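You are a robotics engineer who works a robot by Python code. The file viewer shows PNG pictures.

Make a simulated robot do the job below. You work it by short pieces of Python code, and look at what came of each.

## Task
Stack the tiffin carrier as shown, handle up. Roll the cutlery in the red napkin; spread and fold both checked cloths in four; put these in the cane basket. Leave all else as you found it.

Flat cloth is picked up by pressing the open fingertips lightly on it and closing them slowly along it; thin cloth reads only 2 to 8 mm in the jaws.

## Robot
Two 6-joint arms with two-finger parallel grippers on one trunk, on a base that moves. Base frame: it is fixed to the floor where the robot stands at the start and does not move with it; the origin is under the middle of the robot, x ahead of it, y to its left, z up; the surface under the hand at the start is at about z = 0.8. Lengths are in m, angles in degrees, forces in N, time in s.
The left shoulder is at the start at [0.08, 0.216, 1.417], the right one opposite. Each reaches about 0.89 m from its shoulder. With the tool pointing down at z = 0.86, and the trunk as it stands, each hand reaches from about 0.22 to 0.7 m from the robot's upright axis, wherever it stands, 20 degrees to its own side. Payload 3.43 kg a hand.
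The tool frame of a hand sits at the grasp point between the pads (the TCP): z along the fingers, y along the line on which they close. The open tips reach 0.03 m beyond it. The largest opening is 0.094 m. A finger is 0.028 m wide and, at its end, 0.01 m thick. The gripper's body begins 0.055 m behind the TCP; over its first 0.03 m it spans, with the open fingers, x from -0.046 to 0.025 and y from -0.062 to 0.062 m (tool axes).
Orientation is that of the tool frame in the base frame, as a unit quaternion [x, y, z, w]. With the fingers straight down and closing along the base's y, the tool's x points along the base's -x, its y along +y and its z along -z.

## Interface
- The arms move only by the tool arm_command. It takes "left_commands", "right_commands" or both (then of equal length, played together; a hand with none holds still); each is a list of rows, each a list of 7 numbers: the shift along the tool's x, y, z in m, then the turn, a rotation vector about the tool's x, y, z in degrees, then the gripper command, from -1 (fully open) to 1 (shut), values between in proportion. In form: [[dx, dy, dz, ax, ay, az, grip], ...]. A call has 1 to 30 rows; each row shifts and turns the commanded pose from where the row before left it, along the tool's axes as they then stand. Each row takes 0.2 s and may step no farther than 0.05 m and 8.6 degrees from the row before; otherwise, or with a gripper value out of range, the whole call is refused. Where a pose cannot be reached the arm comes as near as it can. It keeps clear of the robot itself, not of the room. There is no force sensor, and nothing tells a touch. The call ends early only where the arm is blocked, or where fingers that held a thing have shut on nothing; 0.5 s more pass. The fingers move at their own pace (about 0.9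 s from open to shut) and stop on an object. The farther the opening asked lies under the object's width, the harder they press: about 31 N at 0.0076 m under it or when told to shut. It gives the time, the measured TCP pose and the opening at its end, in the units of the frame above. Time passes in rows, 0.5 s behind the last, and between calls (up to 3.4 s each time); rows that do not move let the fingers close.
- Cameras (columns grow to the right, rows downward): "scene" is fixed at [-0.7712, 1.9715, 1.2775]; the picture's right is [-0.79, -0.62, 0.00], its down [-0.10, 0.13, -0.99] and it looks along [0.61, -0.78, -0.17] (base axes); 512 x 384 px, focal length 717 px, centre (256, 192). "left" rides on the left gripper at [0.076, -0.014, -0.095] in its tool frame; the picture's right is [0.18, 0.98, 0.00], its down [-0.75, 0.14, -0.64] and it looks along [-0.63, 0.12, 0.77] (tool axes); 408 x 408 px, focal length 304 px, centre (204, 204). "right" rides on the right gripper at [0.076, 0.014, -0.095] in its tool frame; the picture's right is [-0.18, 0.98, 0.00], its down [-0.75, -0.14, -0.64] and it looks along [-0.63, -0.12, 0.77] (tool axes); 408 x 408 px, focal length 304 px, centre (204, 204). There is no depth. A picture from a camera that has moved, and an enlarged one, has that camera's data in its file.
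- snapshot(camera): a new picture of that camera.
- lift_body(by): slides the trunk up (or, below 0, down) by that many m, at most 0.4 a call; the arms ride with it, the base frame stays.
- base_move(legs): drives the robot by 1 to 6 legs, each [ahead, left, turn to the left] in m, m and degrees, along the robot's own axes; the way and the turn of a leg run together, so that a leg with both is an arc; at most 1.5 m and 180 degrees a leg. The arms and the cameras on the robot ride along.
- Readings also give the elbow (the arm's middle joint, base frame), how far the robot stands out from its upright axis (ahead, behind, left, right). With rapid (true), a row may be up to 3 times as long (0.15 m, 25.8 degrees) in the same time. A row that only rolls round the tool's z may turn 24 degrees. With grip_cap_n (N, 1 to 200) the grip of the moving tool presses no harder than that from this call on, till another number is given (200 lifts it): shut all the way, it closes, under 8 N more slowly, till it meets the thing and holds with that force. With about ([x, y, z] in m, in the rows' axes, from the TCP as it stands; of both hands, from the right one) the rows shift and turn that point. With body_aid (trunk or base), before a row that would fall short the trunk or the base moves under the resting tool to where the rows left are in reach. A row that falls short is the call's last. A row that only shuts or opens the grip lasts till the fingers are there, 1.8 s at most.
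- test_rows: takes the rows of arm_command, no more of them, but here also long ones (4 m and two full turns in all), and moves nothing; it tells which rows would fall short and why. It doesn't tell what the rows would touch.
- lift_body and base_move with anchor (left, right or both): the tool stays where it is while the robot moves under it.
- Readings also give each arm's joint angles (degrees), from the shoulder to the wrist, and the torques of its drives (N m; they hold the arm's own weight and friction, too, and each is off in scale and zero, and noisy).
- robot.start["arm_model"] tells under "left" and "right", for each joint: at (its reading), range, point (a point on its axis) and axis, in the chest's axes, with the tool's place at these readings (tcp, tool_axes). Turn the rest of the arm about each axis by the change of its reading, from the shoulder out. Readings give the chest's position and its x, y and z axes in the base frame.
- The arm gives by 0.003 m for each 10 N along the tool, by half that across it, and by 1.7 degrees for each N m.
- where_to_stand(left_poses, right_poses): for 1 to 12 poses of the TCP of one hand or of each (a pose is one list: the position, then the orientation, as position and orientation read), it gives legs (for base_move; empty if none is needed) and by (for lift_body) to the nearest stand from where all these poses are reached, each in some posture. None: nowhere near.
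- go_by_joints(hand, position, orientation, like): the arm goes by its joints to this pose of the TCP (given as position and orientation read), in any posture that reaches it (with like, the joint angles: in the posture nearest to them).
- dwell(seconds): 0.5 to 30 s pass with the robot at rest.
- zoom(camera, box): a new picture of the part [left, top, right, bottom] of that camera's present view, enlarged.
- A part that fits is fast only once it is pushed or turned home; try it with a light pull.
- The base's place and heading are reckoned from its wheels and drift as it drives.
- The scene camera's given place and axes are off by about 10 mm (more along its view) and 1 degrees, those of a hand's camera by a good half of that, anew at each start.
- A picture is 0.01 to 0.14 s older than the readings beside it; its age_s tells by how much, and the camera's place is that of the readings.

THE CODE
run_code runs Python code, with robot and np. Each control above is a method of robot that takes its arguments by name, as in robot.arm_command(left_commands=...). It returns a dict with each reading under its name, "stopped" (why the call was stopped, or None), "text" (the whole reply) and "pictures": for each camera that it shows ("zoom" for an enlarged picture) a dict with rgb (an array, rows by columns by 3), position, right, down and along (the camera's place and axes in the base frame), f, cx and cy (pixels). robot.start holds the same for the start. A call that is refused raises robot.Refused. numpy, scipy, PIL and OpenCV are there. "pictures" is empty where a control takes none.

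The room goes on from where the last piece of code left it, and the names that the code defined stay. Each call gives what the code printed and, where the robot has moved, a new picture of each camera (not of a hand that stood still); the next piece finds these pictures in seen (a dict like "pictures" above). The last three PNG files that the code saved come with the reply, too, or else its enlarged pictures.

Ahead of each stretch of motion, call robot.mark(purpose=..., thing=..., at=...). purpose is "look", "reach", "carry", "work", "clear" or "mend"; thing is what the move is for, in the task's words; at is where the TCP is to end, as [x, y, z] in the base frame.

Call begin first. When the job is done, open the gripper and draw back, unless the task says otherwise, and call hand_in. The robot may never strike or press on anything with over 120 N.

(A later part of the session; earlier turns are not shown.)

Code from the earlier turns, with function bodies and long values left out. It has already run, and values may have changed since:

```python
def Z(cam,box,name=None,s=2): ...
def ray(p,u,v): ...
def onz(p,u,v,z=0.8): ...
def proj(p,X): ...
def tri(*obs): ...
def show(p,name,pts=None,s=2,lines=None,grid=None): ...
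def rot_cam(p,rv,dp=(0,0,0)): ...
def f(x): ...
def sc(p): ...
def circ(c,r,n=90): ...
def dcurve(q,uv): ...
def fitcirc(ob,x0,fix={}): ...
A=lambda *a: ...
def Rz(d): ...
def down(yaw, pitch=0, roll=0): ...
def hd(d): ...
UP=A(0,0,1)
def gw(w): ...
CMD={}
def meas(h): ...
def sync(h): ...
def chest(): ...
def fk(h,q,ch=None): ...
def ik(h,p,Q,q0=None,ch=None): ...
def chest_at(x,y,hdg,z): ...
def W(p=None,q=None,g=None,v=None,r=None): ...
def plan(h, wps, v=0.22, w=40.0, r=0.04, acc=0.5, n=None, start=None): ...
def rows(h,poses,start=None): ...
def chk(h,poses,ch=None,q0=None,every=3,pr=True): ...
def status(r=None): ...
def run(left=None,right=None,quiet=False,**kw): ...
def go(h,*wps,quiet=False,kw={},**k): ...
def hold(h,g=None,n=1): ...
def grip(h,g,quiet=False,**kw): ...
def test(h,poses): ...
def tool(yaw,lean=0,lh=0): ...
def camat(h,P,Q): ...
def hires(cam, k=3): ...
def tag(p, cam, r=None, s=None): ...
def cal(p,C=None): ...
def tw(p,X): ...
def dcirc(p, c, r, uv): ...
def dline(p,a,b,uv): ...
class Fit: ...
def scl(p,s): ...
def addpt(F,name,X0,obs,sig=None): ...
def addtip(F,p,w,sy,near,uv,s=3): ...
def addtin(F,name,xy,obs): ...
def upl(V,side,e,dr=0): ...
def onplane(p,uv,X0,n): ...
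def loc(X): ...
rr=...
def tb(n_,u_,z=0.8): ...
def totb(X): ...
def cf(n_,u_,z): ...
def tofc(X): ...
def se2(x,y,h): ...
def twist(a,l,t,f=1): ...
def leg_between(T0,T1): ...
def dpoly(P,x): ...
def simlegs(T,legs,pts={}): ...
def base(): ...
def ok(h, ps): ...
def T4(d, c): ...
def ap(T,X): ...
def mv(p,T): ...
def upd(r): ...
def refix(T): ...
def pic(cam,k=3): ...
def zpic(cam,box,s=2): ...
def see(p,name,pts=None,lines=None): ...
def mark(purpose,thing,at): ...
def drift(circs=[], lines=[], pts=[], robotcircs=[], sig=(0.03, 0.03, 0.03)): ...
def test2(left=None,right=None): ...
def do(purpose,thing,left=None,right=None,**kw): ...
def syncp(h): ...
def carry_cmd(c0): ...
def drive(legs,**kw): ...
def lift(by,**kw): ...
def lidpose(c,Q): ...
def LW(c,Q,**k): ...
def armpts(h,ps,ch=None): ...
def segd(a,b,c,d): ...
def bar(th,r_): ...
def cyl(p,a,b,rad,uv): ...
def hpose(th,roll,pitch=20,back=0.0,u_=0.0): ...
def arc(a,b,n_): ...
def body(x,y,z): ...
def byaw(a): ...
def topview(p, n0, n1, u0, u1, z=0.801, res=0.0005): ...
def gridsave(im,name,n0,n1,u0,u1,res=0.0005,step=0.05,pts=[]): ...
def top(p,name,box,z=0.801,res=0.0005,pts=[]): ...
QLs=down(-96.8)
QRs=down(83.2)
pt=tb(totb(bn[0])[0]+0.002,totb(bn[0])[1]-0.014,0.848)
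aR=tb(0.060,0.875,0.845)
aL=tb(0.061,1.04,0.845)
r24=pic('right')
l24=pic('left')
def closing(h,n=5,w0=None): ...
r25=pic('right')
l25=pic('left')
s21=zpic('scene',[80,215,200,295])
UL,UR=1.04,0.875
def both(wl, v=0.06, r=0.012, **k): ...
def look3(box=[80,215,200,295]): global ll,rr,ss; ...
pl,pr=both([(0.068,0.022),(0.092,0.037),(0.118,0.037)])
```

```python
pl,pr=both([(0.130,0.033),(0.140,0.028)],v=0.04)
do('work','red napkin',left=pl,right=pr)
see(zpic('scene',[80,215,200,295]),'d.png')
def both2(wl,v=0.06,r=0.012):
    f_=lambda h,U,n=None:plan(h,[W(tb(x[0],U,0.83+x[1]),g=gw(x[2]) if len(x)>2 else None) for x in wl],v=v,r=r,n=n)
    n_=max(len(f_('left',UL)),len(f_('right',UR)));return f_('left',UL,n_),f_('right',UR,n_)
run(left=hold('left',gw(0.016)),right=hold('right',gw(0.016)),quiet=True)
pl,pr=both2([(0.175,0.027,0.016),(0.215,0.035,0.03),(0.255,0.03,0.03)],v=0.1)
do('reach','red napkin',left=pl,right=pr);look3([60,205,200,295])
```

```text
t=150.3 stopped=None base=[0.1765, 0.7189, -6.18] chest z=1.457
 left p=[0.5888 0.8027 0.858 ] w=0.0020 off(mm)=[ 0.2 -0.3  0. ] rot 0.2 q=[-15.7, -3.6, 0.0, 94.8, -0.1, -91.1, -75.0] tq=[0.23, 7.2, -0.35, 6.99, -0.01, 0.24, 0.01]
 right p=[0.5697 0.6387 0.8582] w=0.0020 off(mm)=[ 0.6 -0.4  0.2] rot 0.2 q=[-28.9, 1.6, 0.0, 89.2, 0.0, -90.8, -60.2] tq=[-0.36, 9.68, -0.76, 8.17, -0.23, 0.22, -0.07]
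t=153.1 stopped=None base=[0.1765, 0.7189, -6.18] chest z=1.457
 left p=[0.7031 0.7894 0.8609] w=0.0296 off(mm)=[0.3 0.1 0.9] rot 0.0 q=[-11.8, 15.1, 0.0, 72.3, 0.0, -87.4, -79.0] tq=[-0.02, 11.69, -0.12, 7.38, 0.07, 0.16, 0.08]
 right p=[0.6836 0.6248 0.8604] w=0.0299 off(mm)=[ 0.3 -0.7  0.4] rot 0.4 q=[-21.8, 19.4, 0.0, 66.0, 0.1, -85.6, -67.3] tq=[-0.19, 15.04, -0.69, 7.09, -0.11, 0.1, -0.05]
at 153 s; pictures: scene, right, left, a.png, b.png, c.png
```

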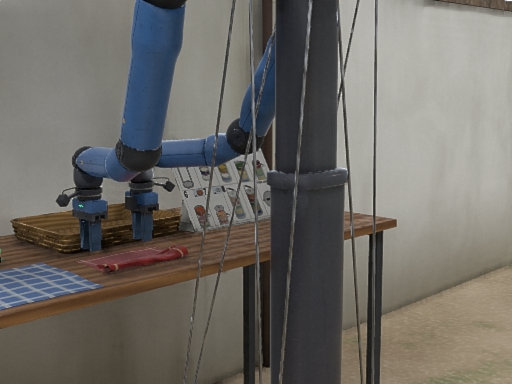

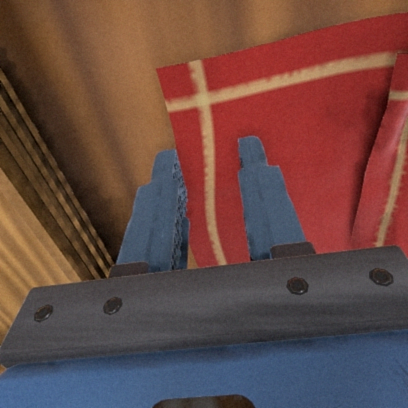

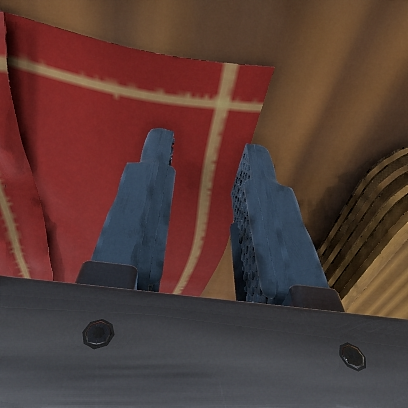

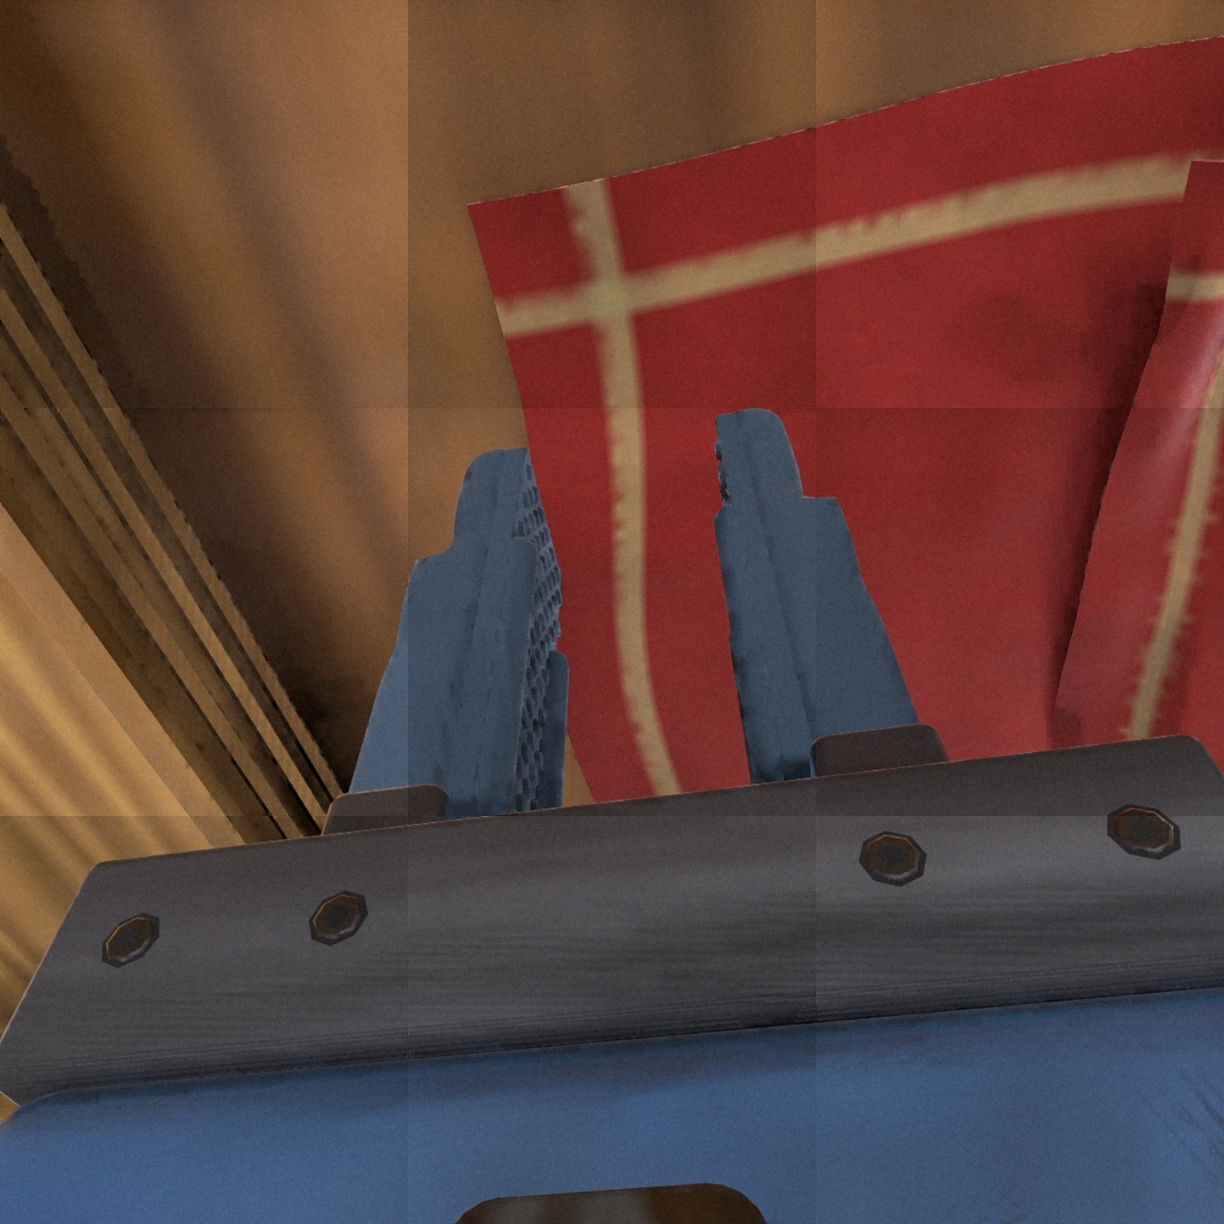

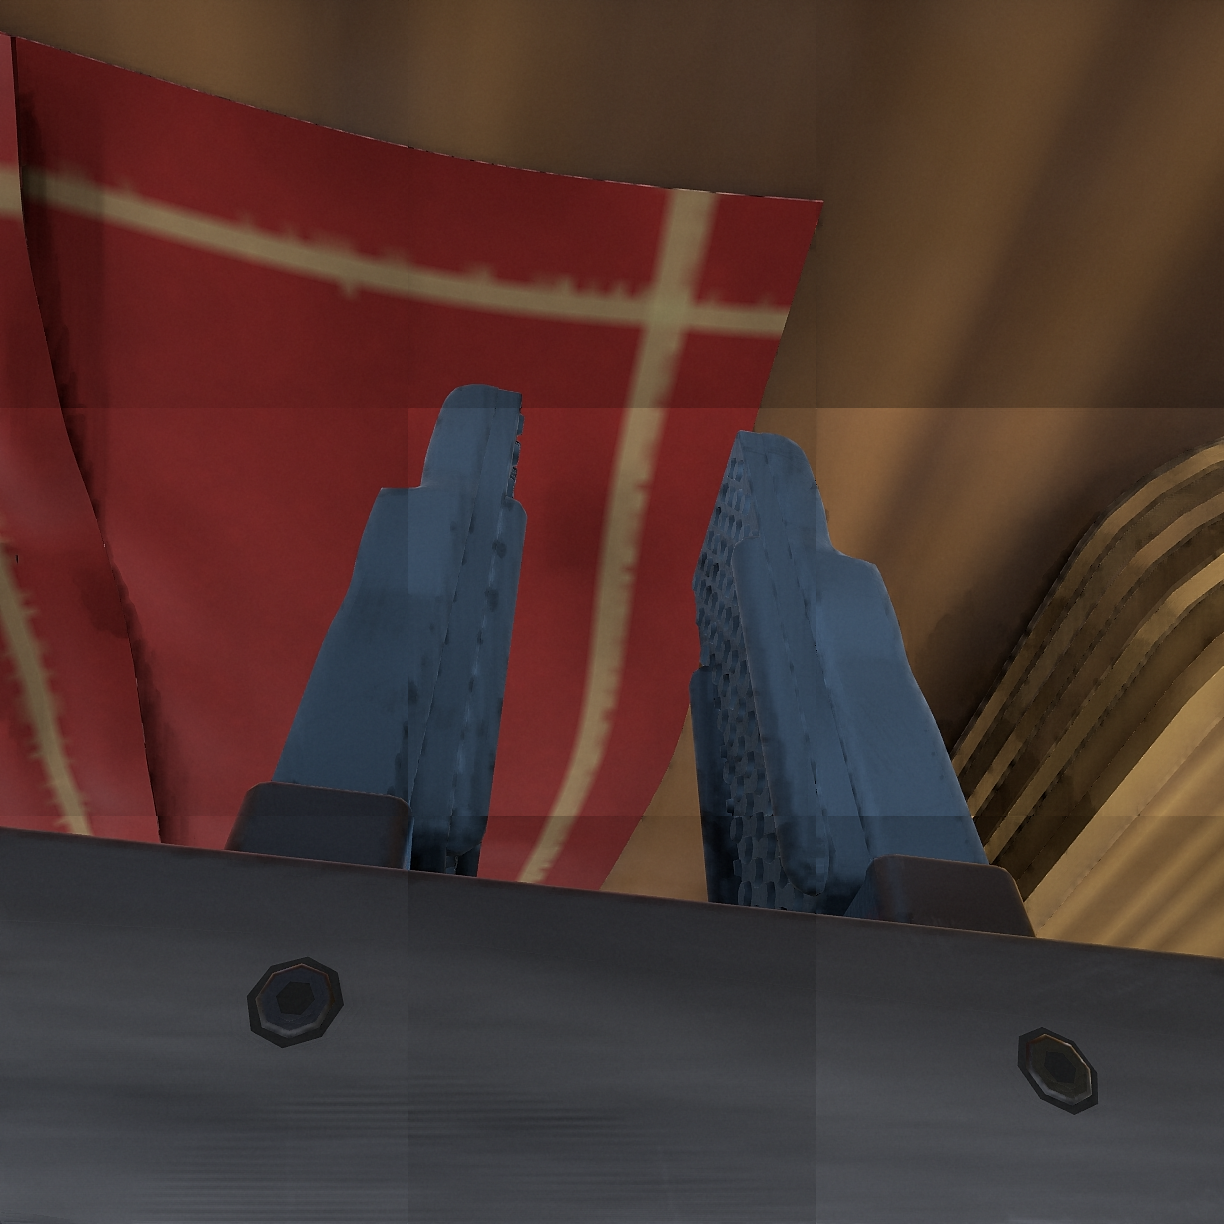

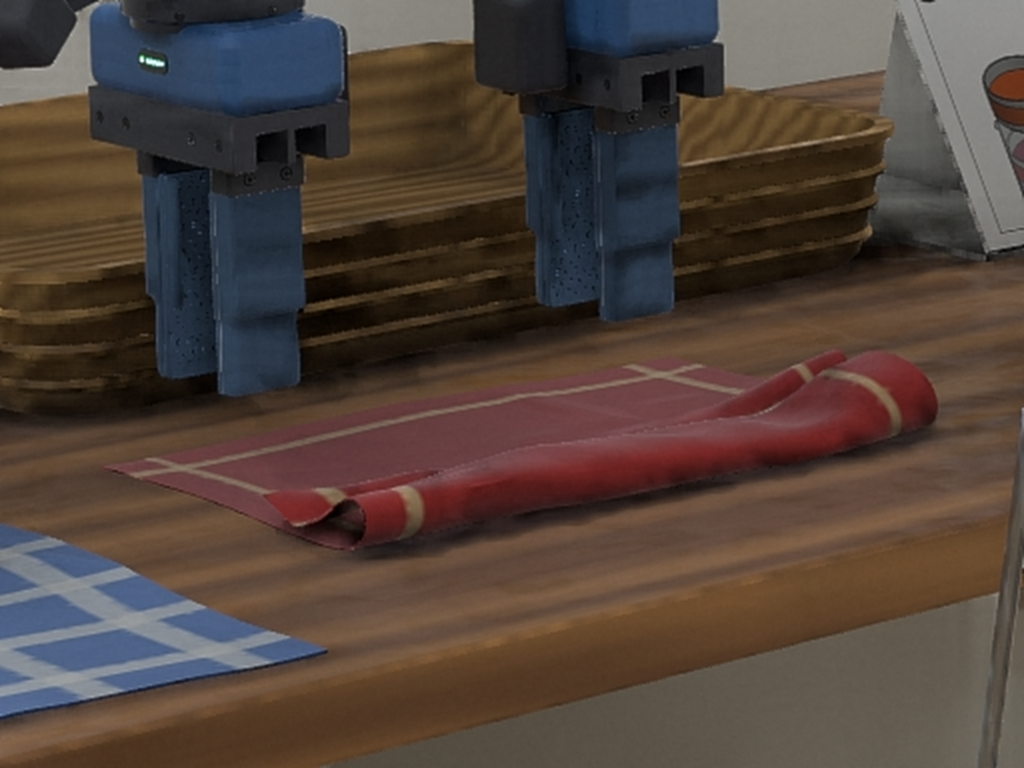

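```python
print('edge R',[totb(onz(cal(rr),*uv,0.801)).round(4) for uv in [(467,205),(528,445),(570,740)]],'edge L',[totb(onz(cal(ll),*uv,0.801)).round(4) for uv in [(822,201),(755,430),(690,710)]])
print('flap',[totb(onz(cal(rr),*uv,z_)).round(4) for uv,z_ in [((1192,160),0.82),((1055,715),0.805)]],[totb(onz(cal(ll),*uv,z_)).round(4) for uv,z_ in [((12,40),0.815),((160,840),0.805)]])
print('near side',[totb(onz(cal(ss),*uv,0.803)).round(4) for uv in [(362,548),(640,482),(925,432)]])
eR=totb(onz(cal(rr),528,445,0.801))[0];eL=totb(onz(cal(ll),755,430,0.801))[0]
syncp('left');syncp('right')
pl=plan('left',[W(tb(eL-0.017,UL,0.845),r=0.006),W(tb(eL-0.017,UL,0.830),v=0.04)],v=0.08,n=5);pr=plan('right',[W(tb(eR-0.017,UR,0.845),r=0.006),W(tb(eR-0.017,UR,0.830),v=0.04)],v=0.08,n=5)
do('reach','red napkin',left=pl,right=pr)
run(left=closing('left'),right=closing('right'));look3([60,205,200,295])
```

```text
edge R [array([0.2766, 0.83  , 0.801 ]), array([0.277 , 0.8764, 0.801 ]), array([0.2864, 0.9621, 0.801 ])] edge L [array([0.2803, 1.0789, 0.801 ]), array([0.2811, 1.0394, 0.801 ]), array([0.2864, 0.9674, 0.801 ])]
flap [array([0.1665, 0.8386, 0.82  ]), array([0.1646, 0.9716, 0.805 ])] [array([0.1705, 1.0819, 0.815 ]), array([0.1623, 0.9001, 0.805 ])]
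near side [array([0.1147, 1.0814, 0.803 ]), array([0.1188, 0.9631, 0.803 ]), array([0.1026, 0.8465, 0.803 ])]
t=154.3 stopped=None base=[0.1765, 0.7189, -6.18] chest z=1.458
 left p=[0.7121 0.7878 0.8313] w=0.0296 off(mm)=[ 0.3 -0.5  1.3] rot 0.2 q=[-11.6, 18.0, 0.0, 62.6, 0.0, -80.5, -79.2] tq=[0.2, 11.91, -0.28, 6.39, 0.11, 0.24, 0.08]
 right p=[0.6884 0.6249 0.831 ] w=0.0299 off(mm)=[ 0.1 -0.   1. ] rot 0.2 q=[-21.7, 21.9, 0.0, 56.7, 0.1, -78.7, -67.4] tq=[-0.28, 15.51, -0.97, 6.05, -0.05, 0.22, 0.03]
t=162.4 stopped=None base=[0.1765, 0.7189, -6.18] chest z=1.457
 left p=[0.712  0.7879 0.8312] w=0.0020 off(mm)=[ 0.2 -0.4  1.2] rot 0.5 q=[-11.5, 17.9, 0.0, 62.8, 0.2, -80.4, -79.4] tq=[0.86, 10.54, -0.4, 5.63, -0.04, 0.15, 0.01]
 right p=[0.6874 0.625  0.831 ] w=0.0020 off(mm)=[-0.9  0.1  1. ] rot 0.2 q=[-21.9, 21.7, 0.0, 57.0, -0.2, -78.8, -67.2] tq=[-0.1, 14.46, -0.46, 6.06, -0.17, 0.23, 0.03]
at 162 s; pictures: scene, right, left, a.png, b.png, c.png
```

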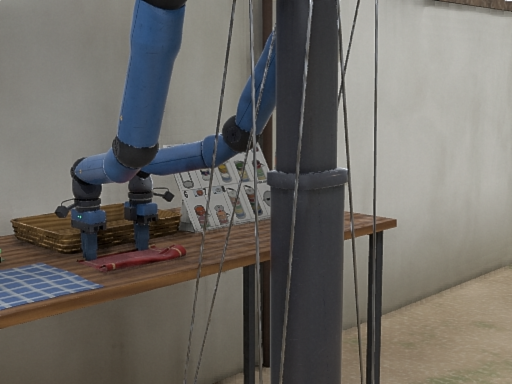

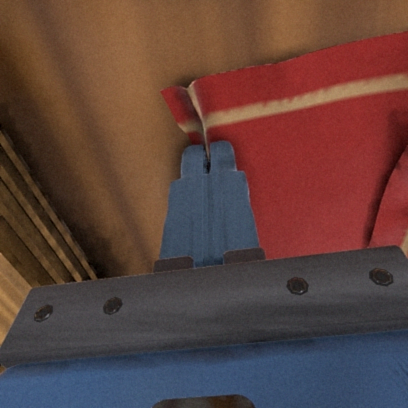

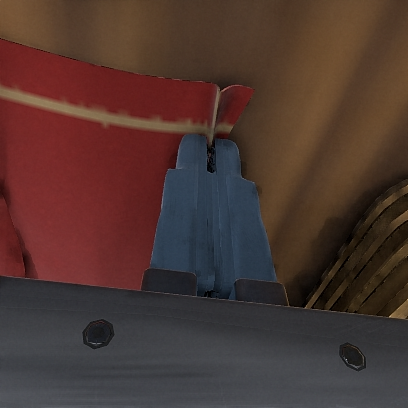

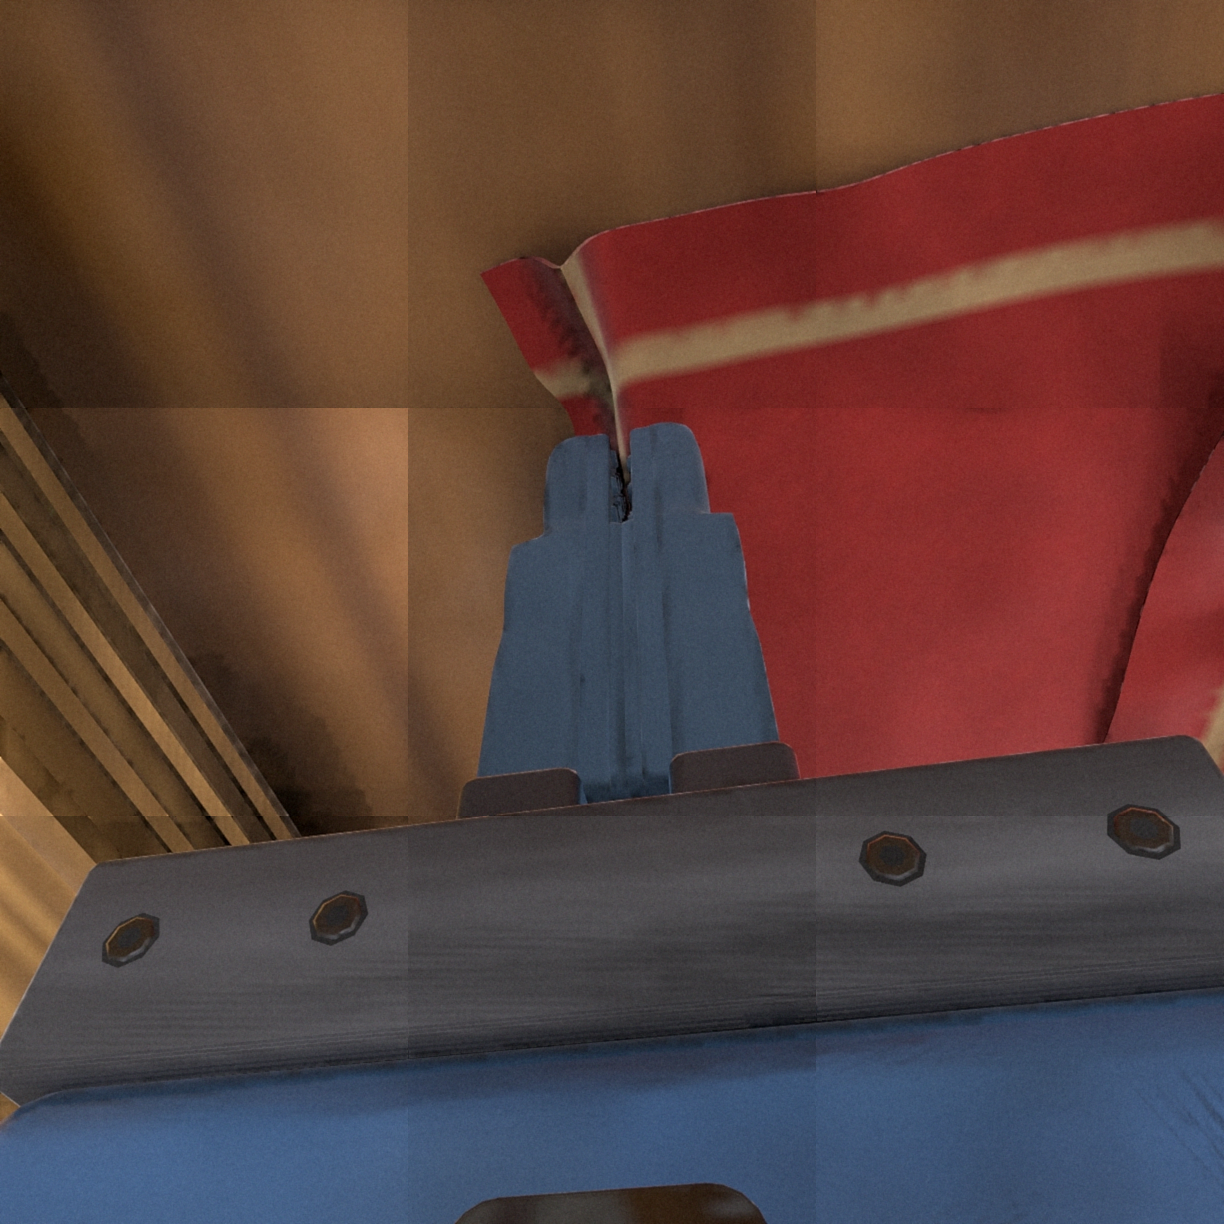

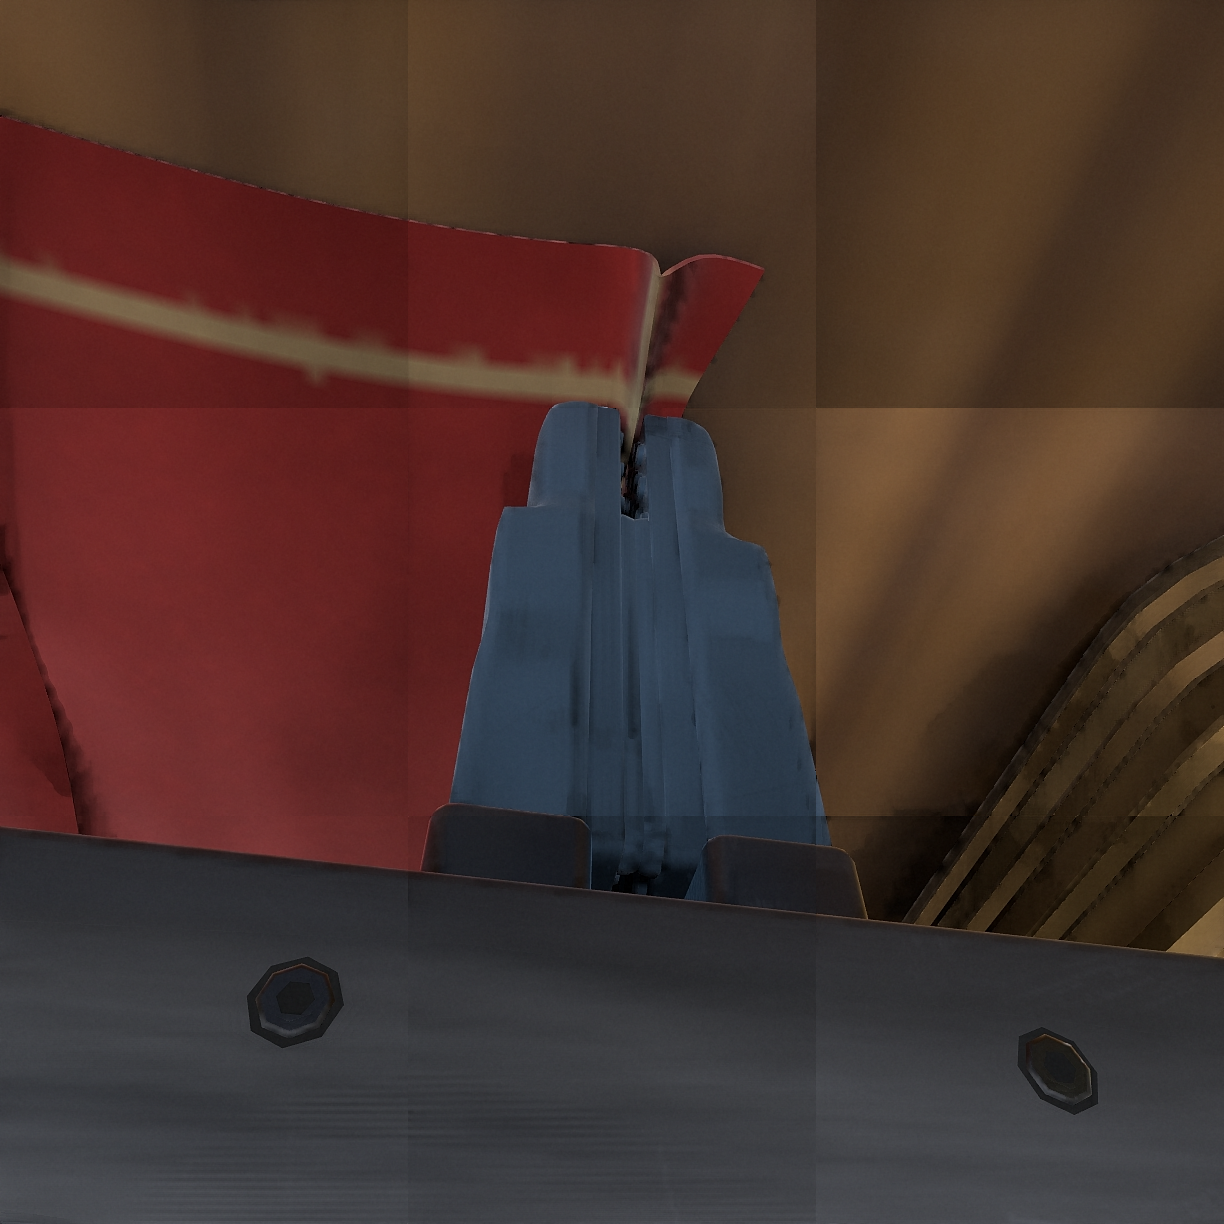

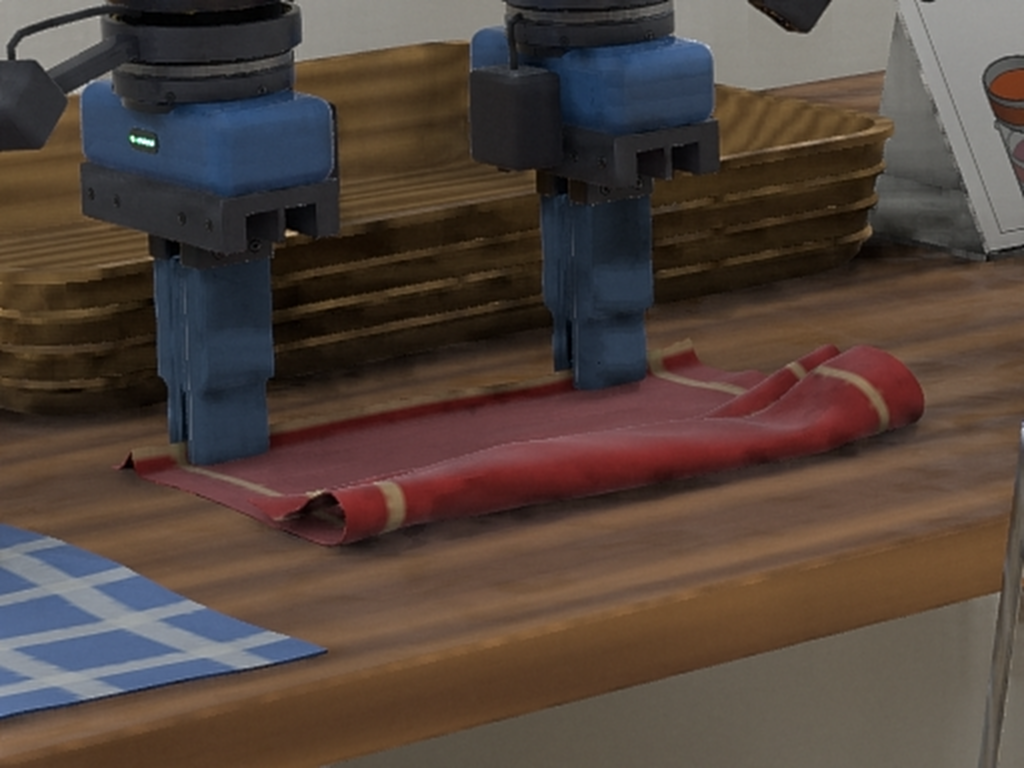

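```python
pl,pr=both([(0.25,0.035),(0.21,0.068),(0.155,0.07),(0.115,0.045),(0.100,0.014)],v=0.09,r=0.02)
do('work','red napkin',left=pl,right=pr);look3([80,215,200,295])
```

```text
t=166.3 stopped=None base=[0.1765, 0.7189, -6.18] chest z=1.457
 left p=[0.5493 0.8063 0.8434] w=0.0020 off(mm)=[ 0.4 -1.4 -0.6] rot 0.3 q=[-17.7, -9.2, 0.0, 97.7, 0.2, -88.3, -73.2] tq=[-0.15, 5.21, -0.1, 6.96, 0.12, 0.17, 0.08]
 right p=[0.5286 0.6447 0.8441] w=0.0020 off(mm)=[-0.8  0.8  0.1] rot 0.4 q=[-32.7, -3.6, 0.0, 92.3, -0.2, -88.9, -56.4] tq=[0.0, 8.44, -0.5, 7.31, -0.18, 0.09, -0.15]
at 166 s; pictures: scene, right, left, a.png, b.png, c.png
```

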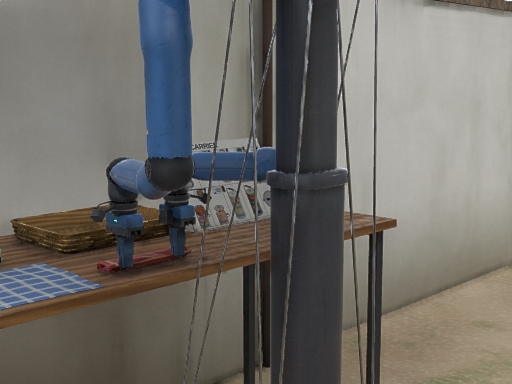

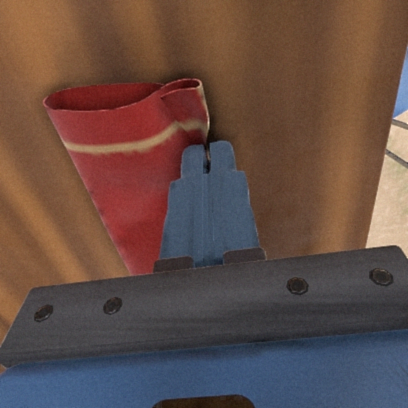

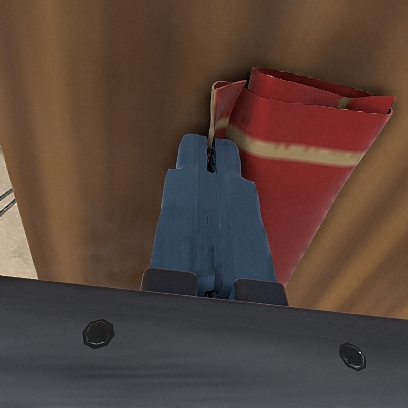

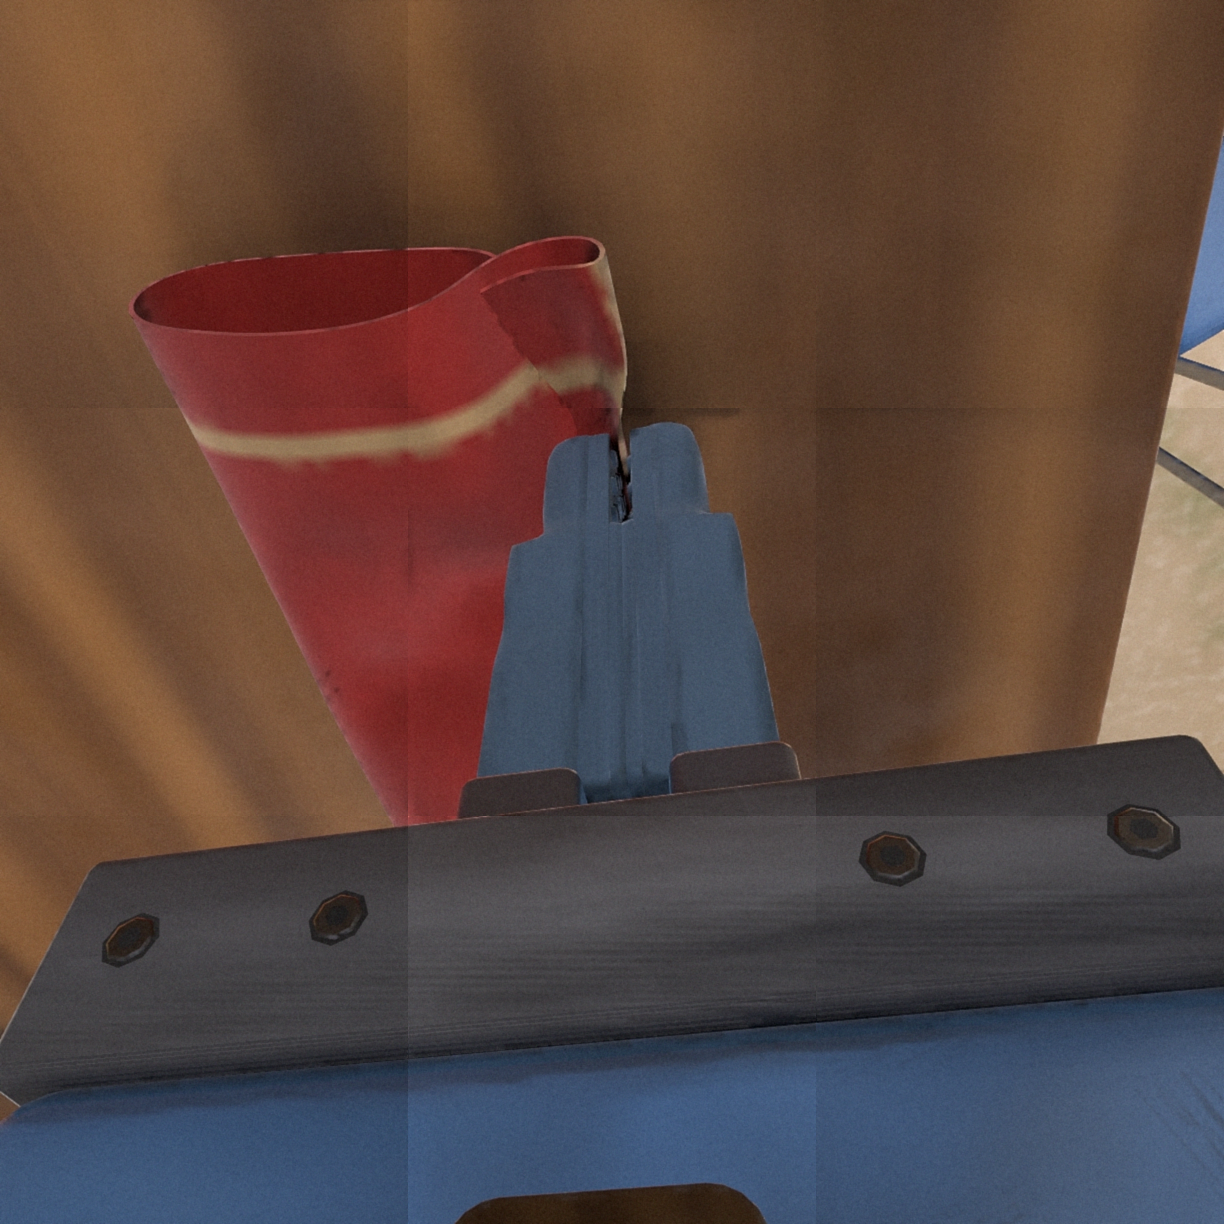

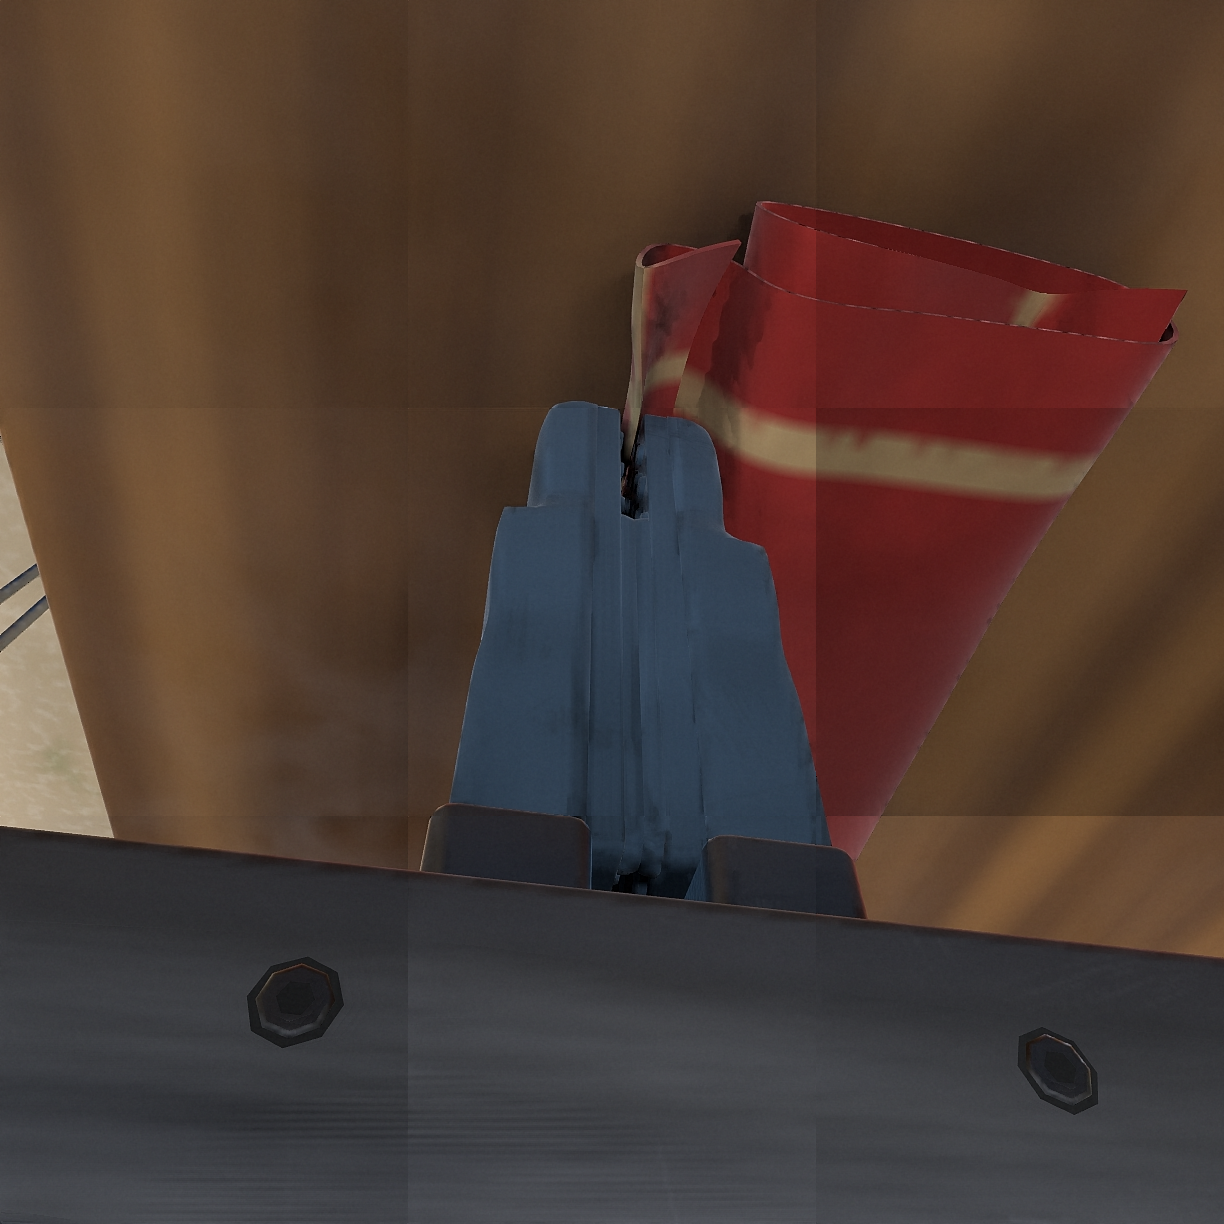

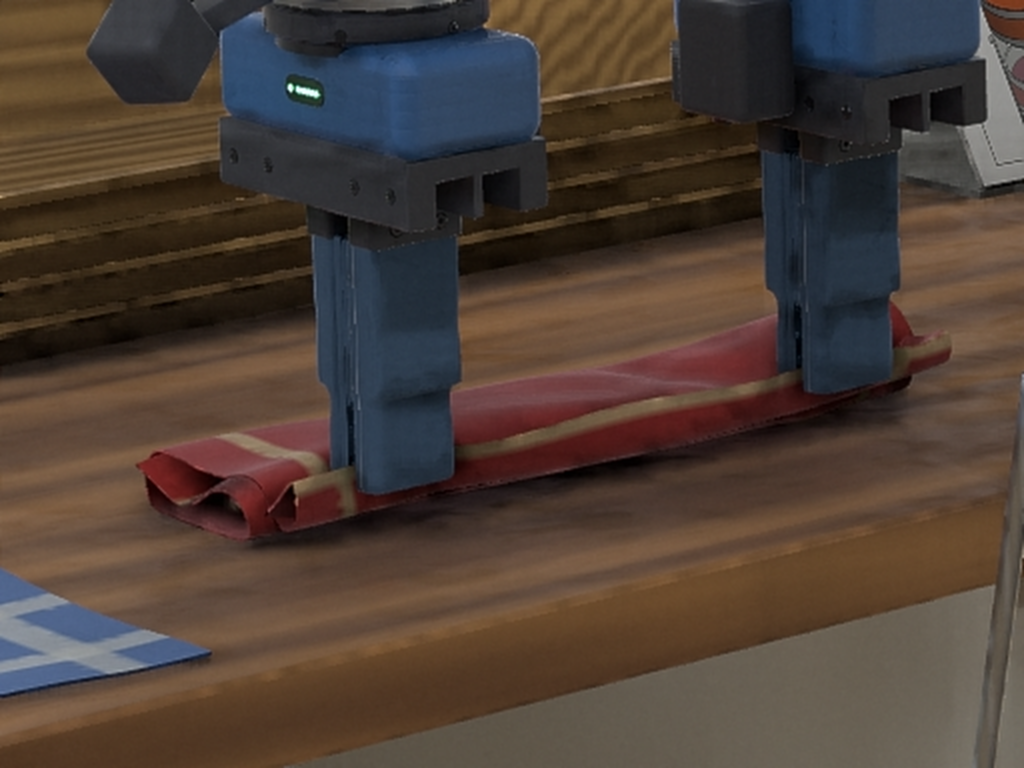

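```python
pl,pr=both([(0.081,0.007)],v=0.03)
do('work','red napkin',left=pl,right=pr);look3([80,215,200,295])
```

```text
t=167.6 stopped=None base=[0.1765, 0.7189, -6.18] chest z=1.457
 left p=[0.5306 0.8086 0.837 ] w=0.0020 off(mm)=[ 0.6 -1.3  0. ] rot 0.3 q=[-18.8, -11.8, 0.0, 98.9, 0.2, -86.8, -72.0] tq=[0.22, 4.64, 0.05, 7.09, 0.15, 0.04, 0.05]
 right p=[0.5098 0.6466 0.8366] w=0.0020 off(mm)=[-0.7  0.5 -0.4] rot 0.4 q=[-34.6, -5.9, 0.0, 93.3, -0.2, -87.5, -54.5] tq=[-1.19, 7.48, -0.7, 7.35, -0.06, -0.01, 0.06]
at 168 s; pictures: scene, right, left, a.png, b.png, c.png
```

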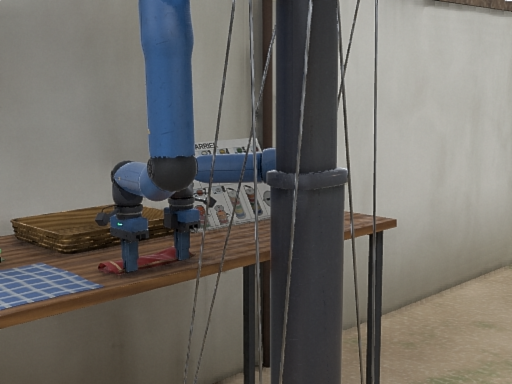

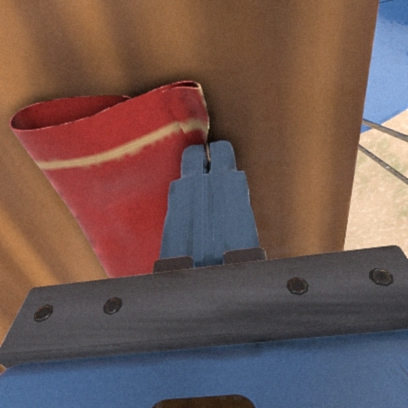

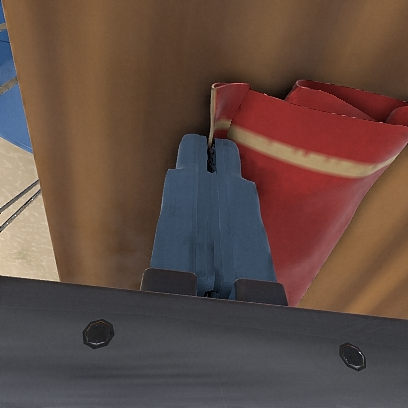

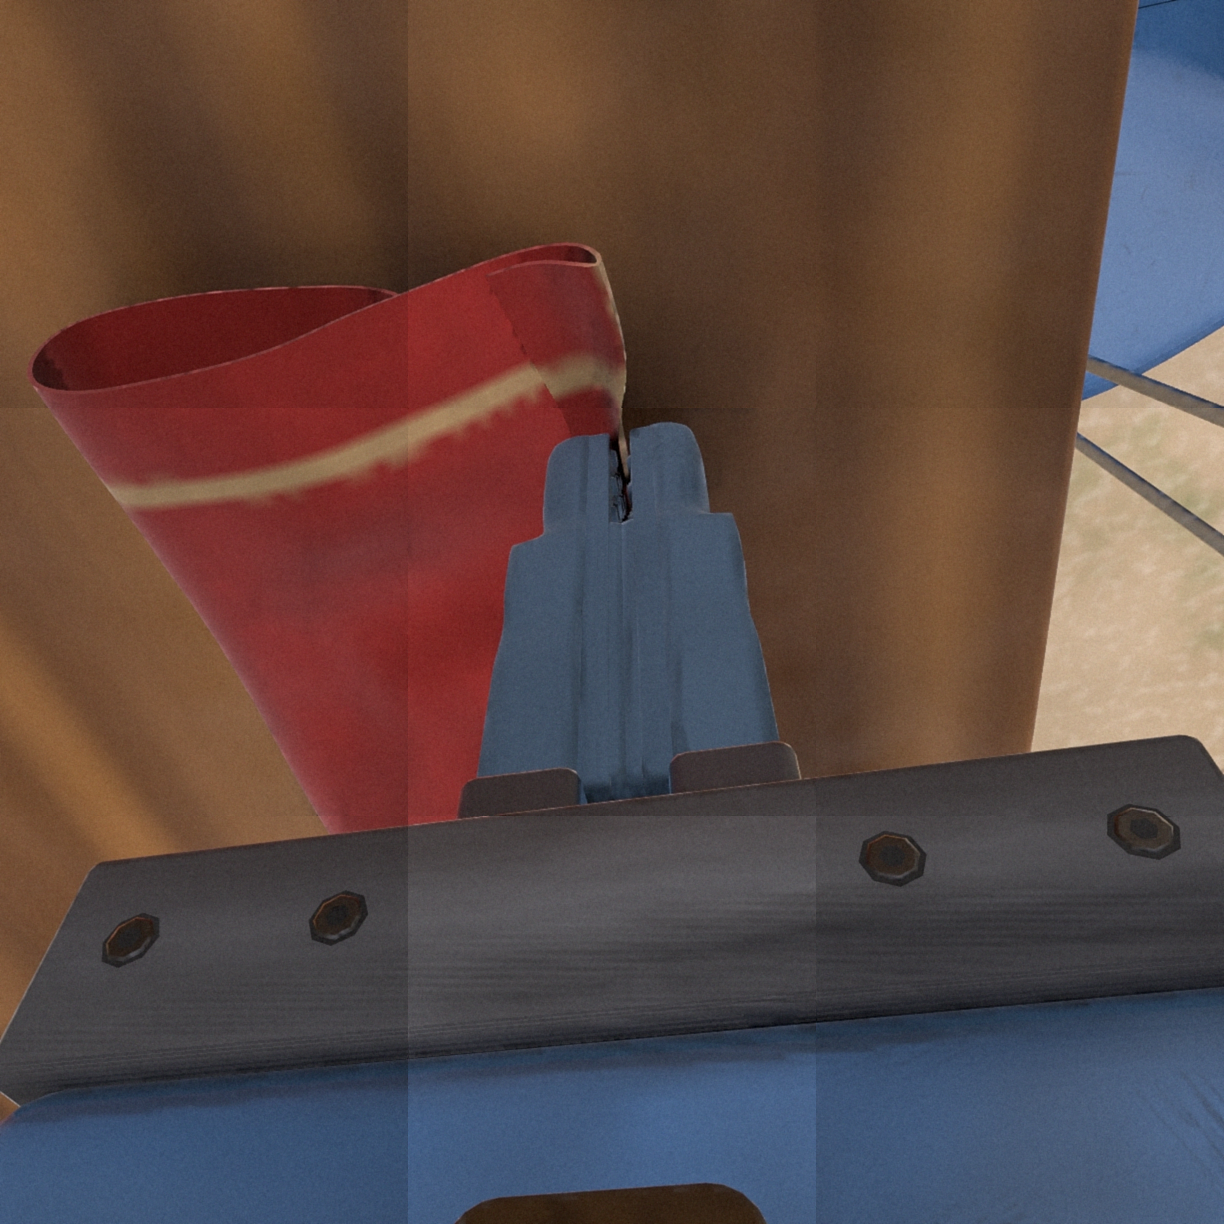

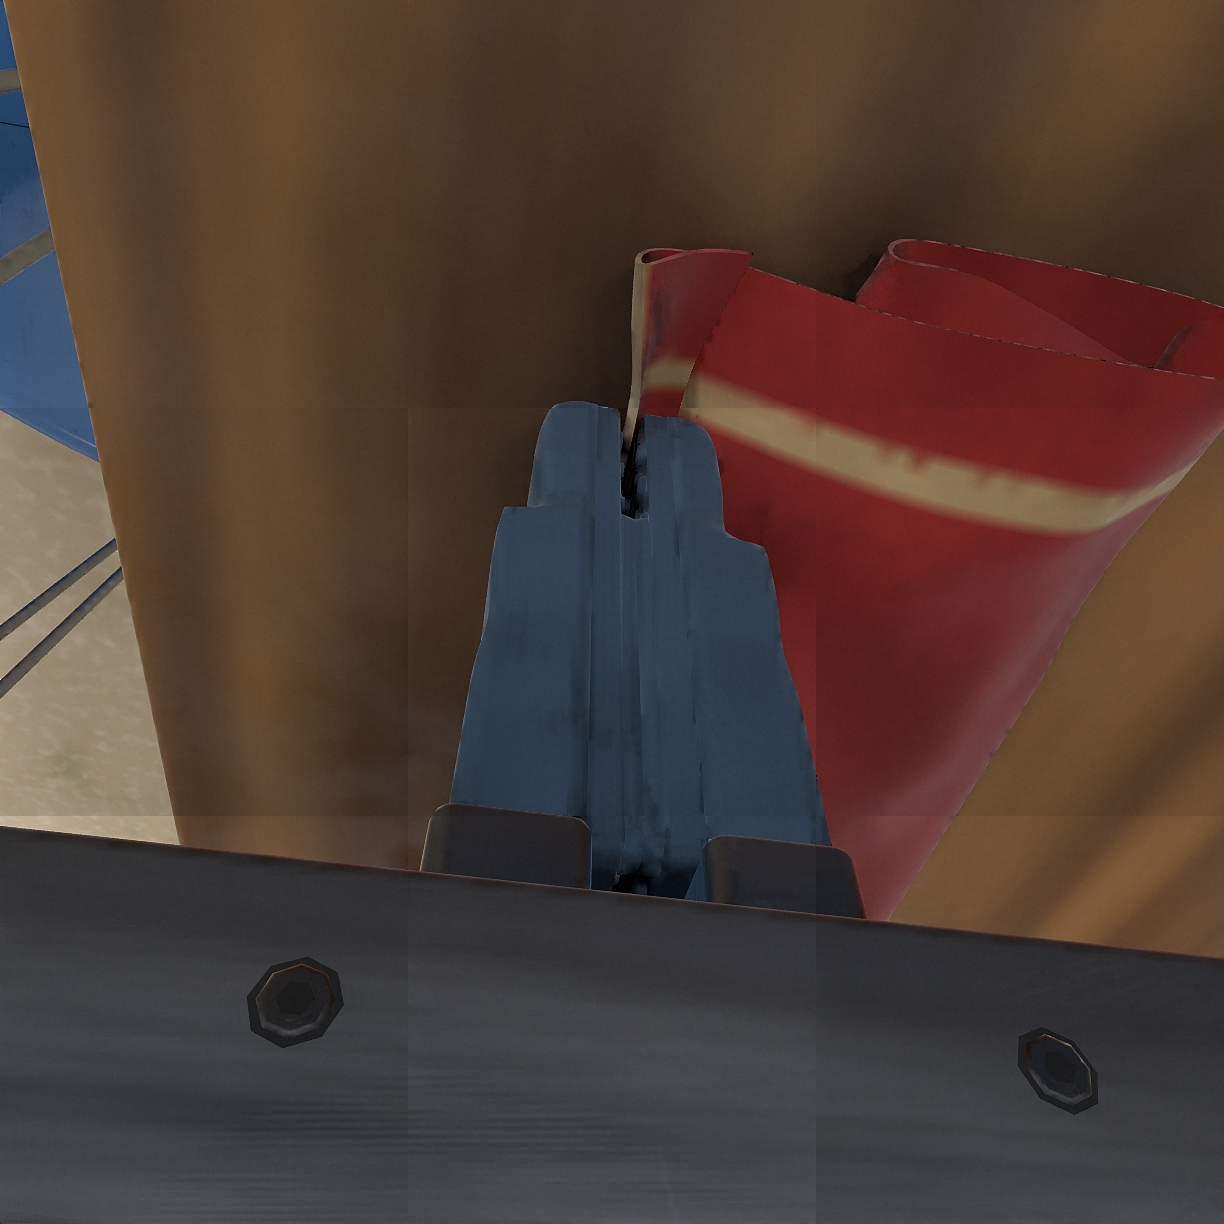

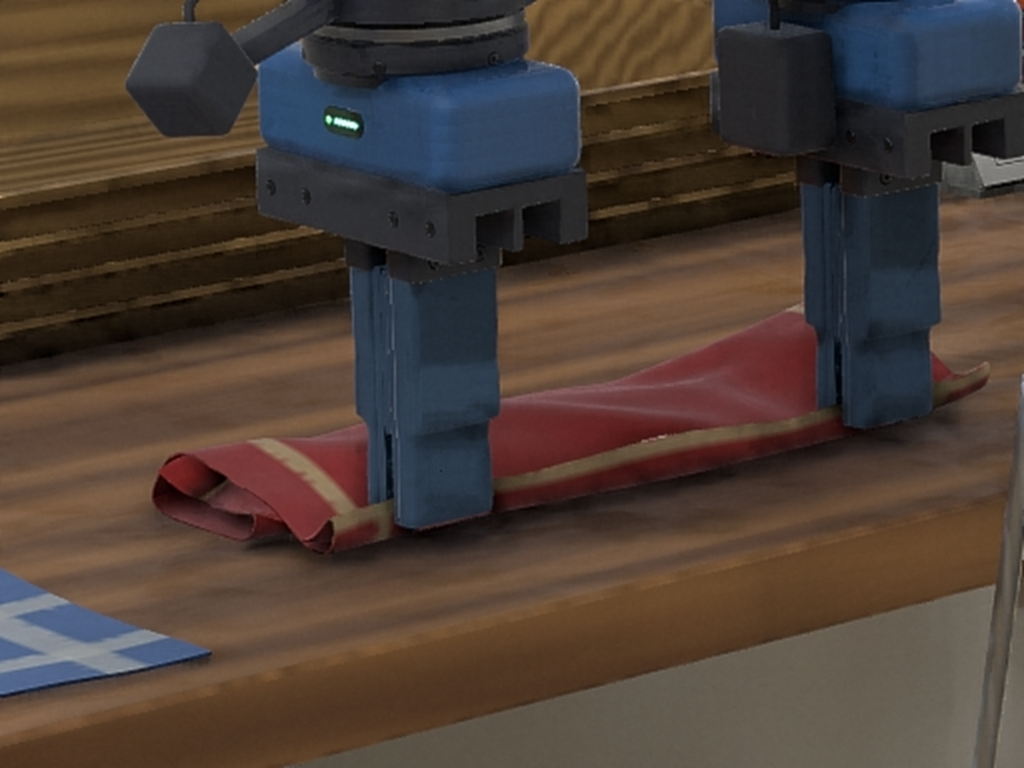

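```python
mark('clear','red napkin',tb(0.05,UR,0.84))
run(left=hold('left',gw(0.014)),right=hold('right',gw(0.014)),quiet=True)
UL,UR=1.025,0.895
f_=lambda h,U0,U,n=None:plan(h,[W(tb(0.05,U0,0.836),r=0.008,v=0.06),W(tb(0.05,U0,0.862),r=0.015),W(tb(0.142,U,0.885),g=gw(0.08))],v=0.14,n=n)
pl=f_('left',1.04,UL);pr=f_('right',0.875,UR,len(pl));pl=f_('left',1.04,UL,len(pr))
do('reach','napkin roll',left=pl,right=pr);look3([80,215,200,295])
```

```text
t=170.4 stopped=None base=[0.1765, 0.7189, -6.18] chest z=1.457
 left p=[0.5898 0.787  0.8845] w=0.0796 off(mm)=[ 1.  -0.8 -0.5] rot 0.0 q=[-18.1, -2.6, 0.0, 98.5, 0.0, -95.9, -72.7] tq=[0.5, 7.53, -0.48, 6.96, 0.09, 0.23, 0.02]
 right p=[0.5736 0.6593 0.8848] w=0.0802 off(mm)=[ 0.2  0.6 -0.2] rot 0.4 q=[-31.4, 3.3, 0.0, 92.0, 0.2, -95.4, -57.6] tq=[-0.32, 10.42, -1.2, 7.76, -0.2, 0.18, -0.02]
at 170 s; pictures: scene, right, left, a.png, b.png, c.png
```

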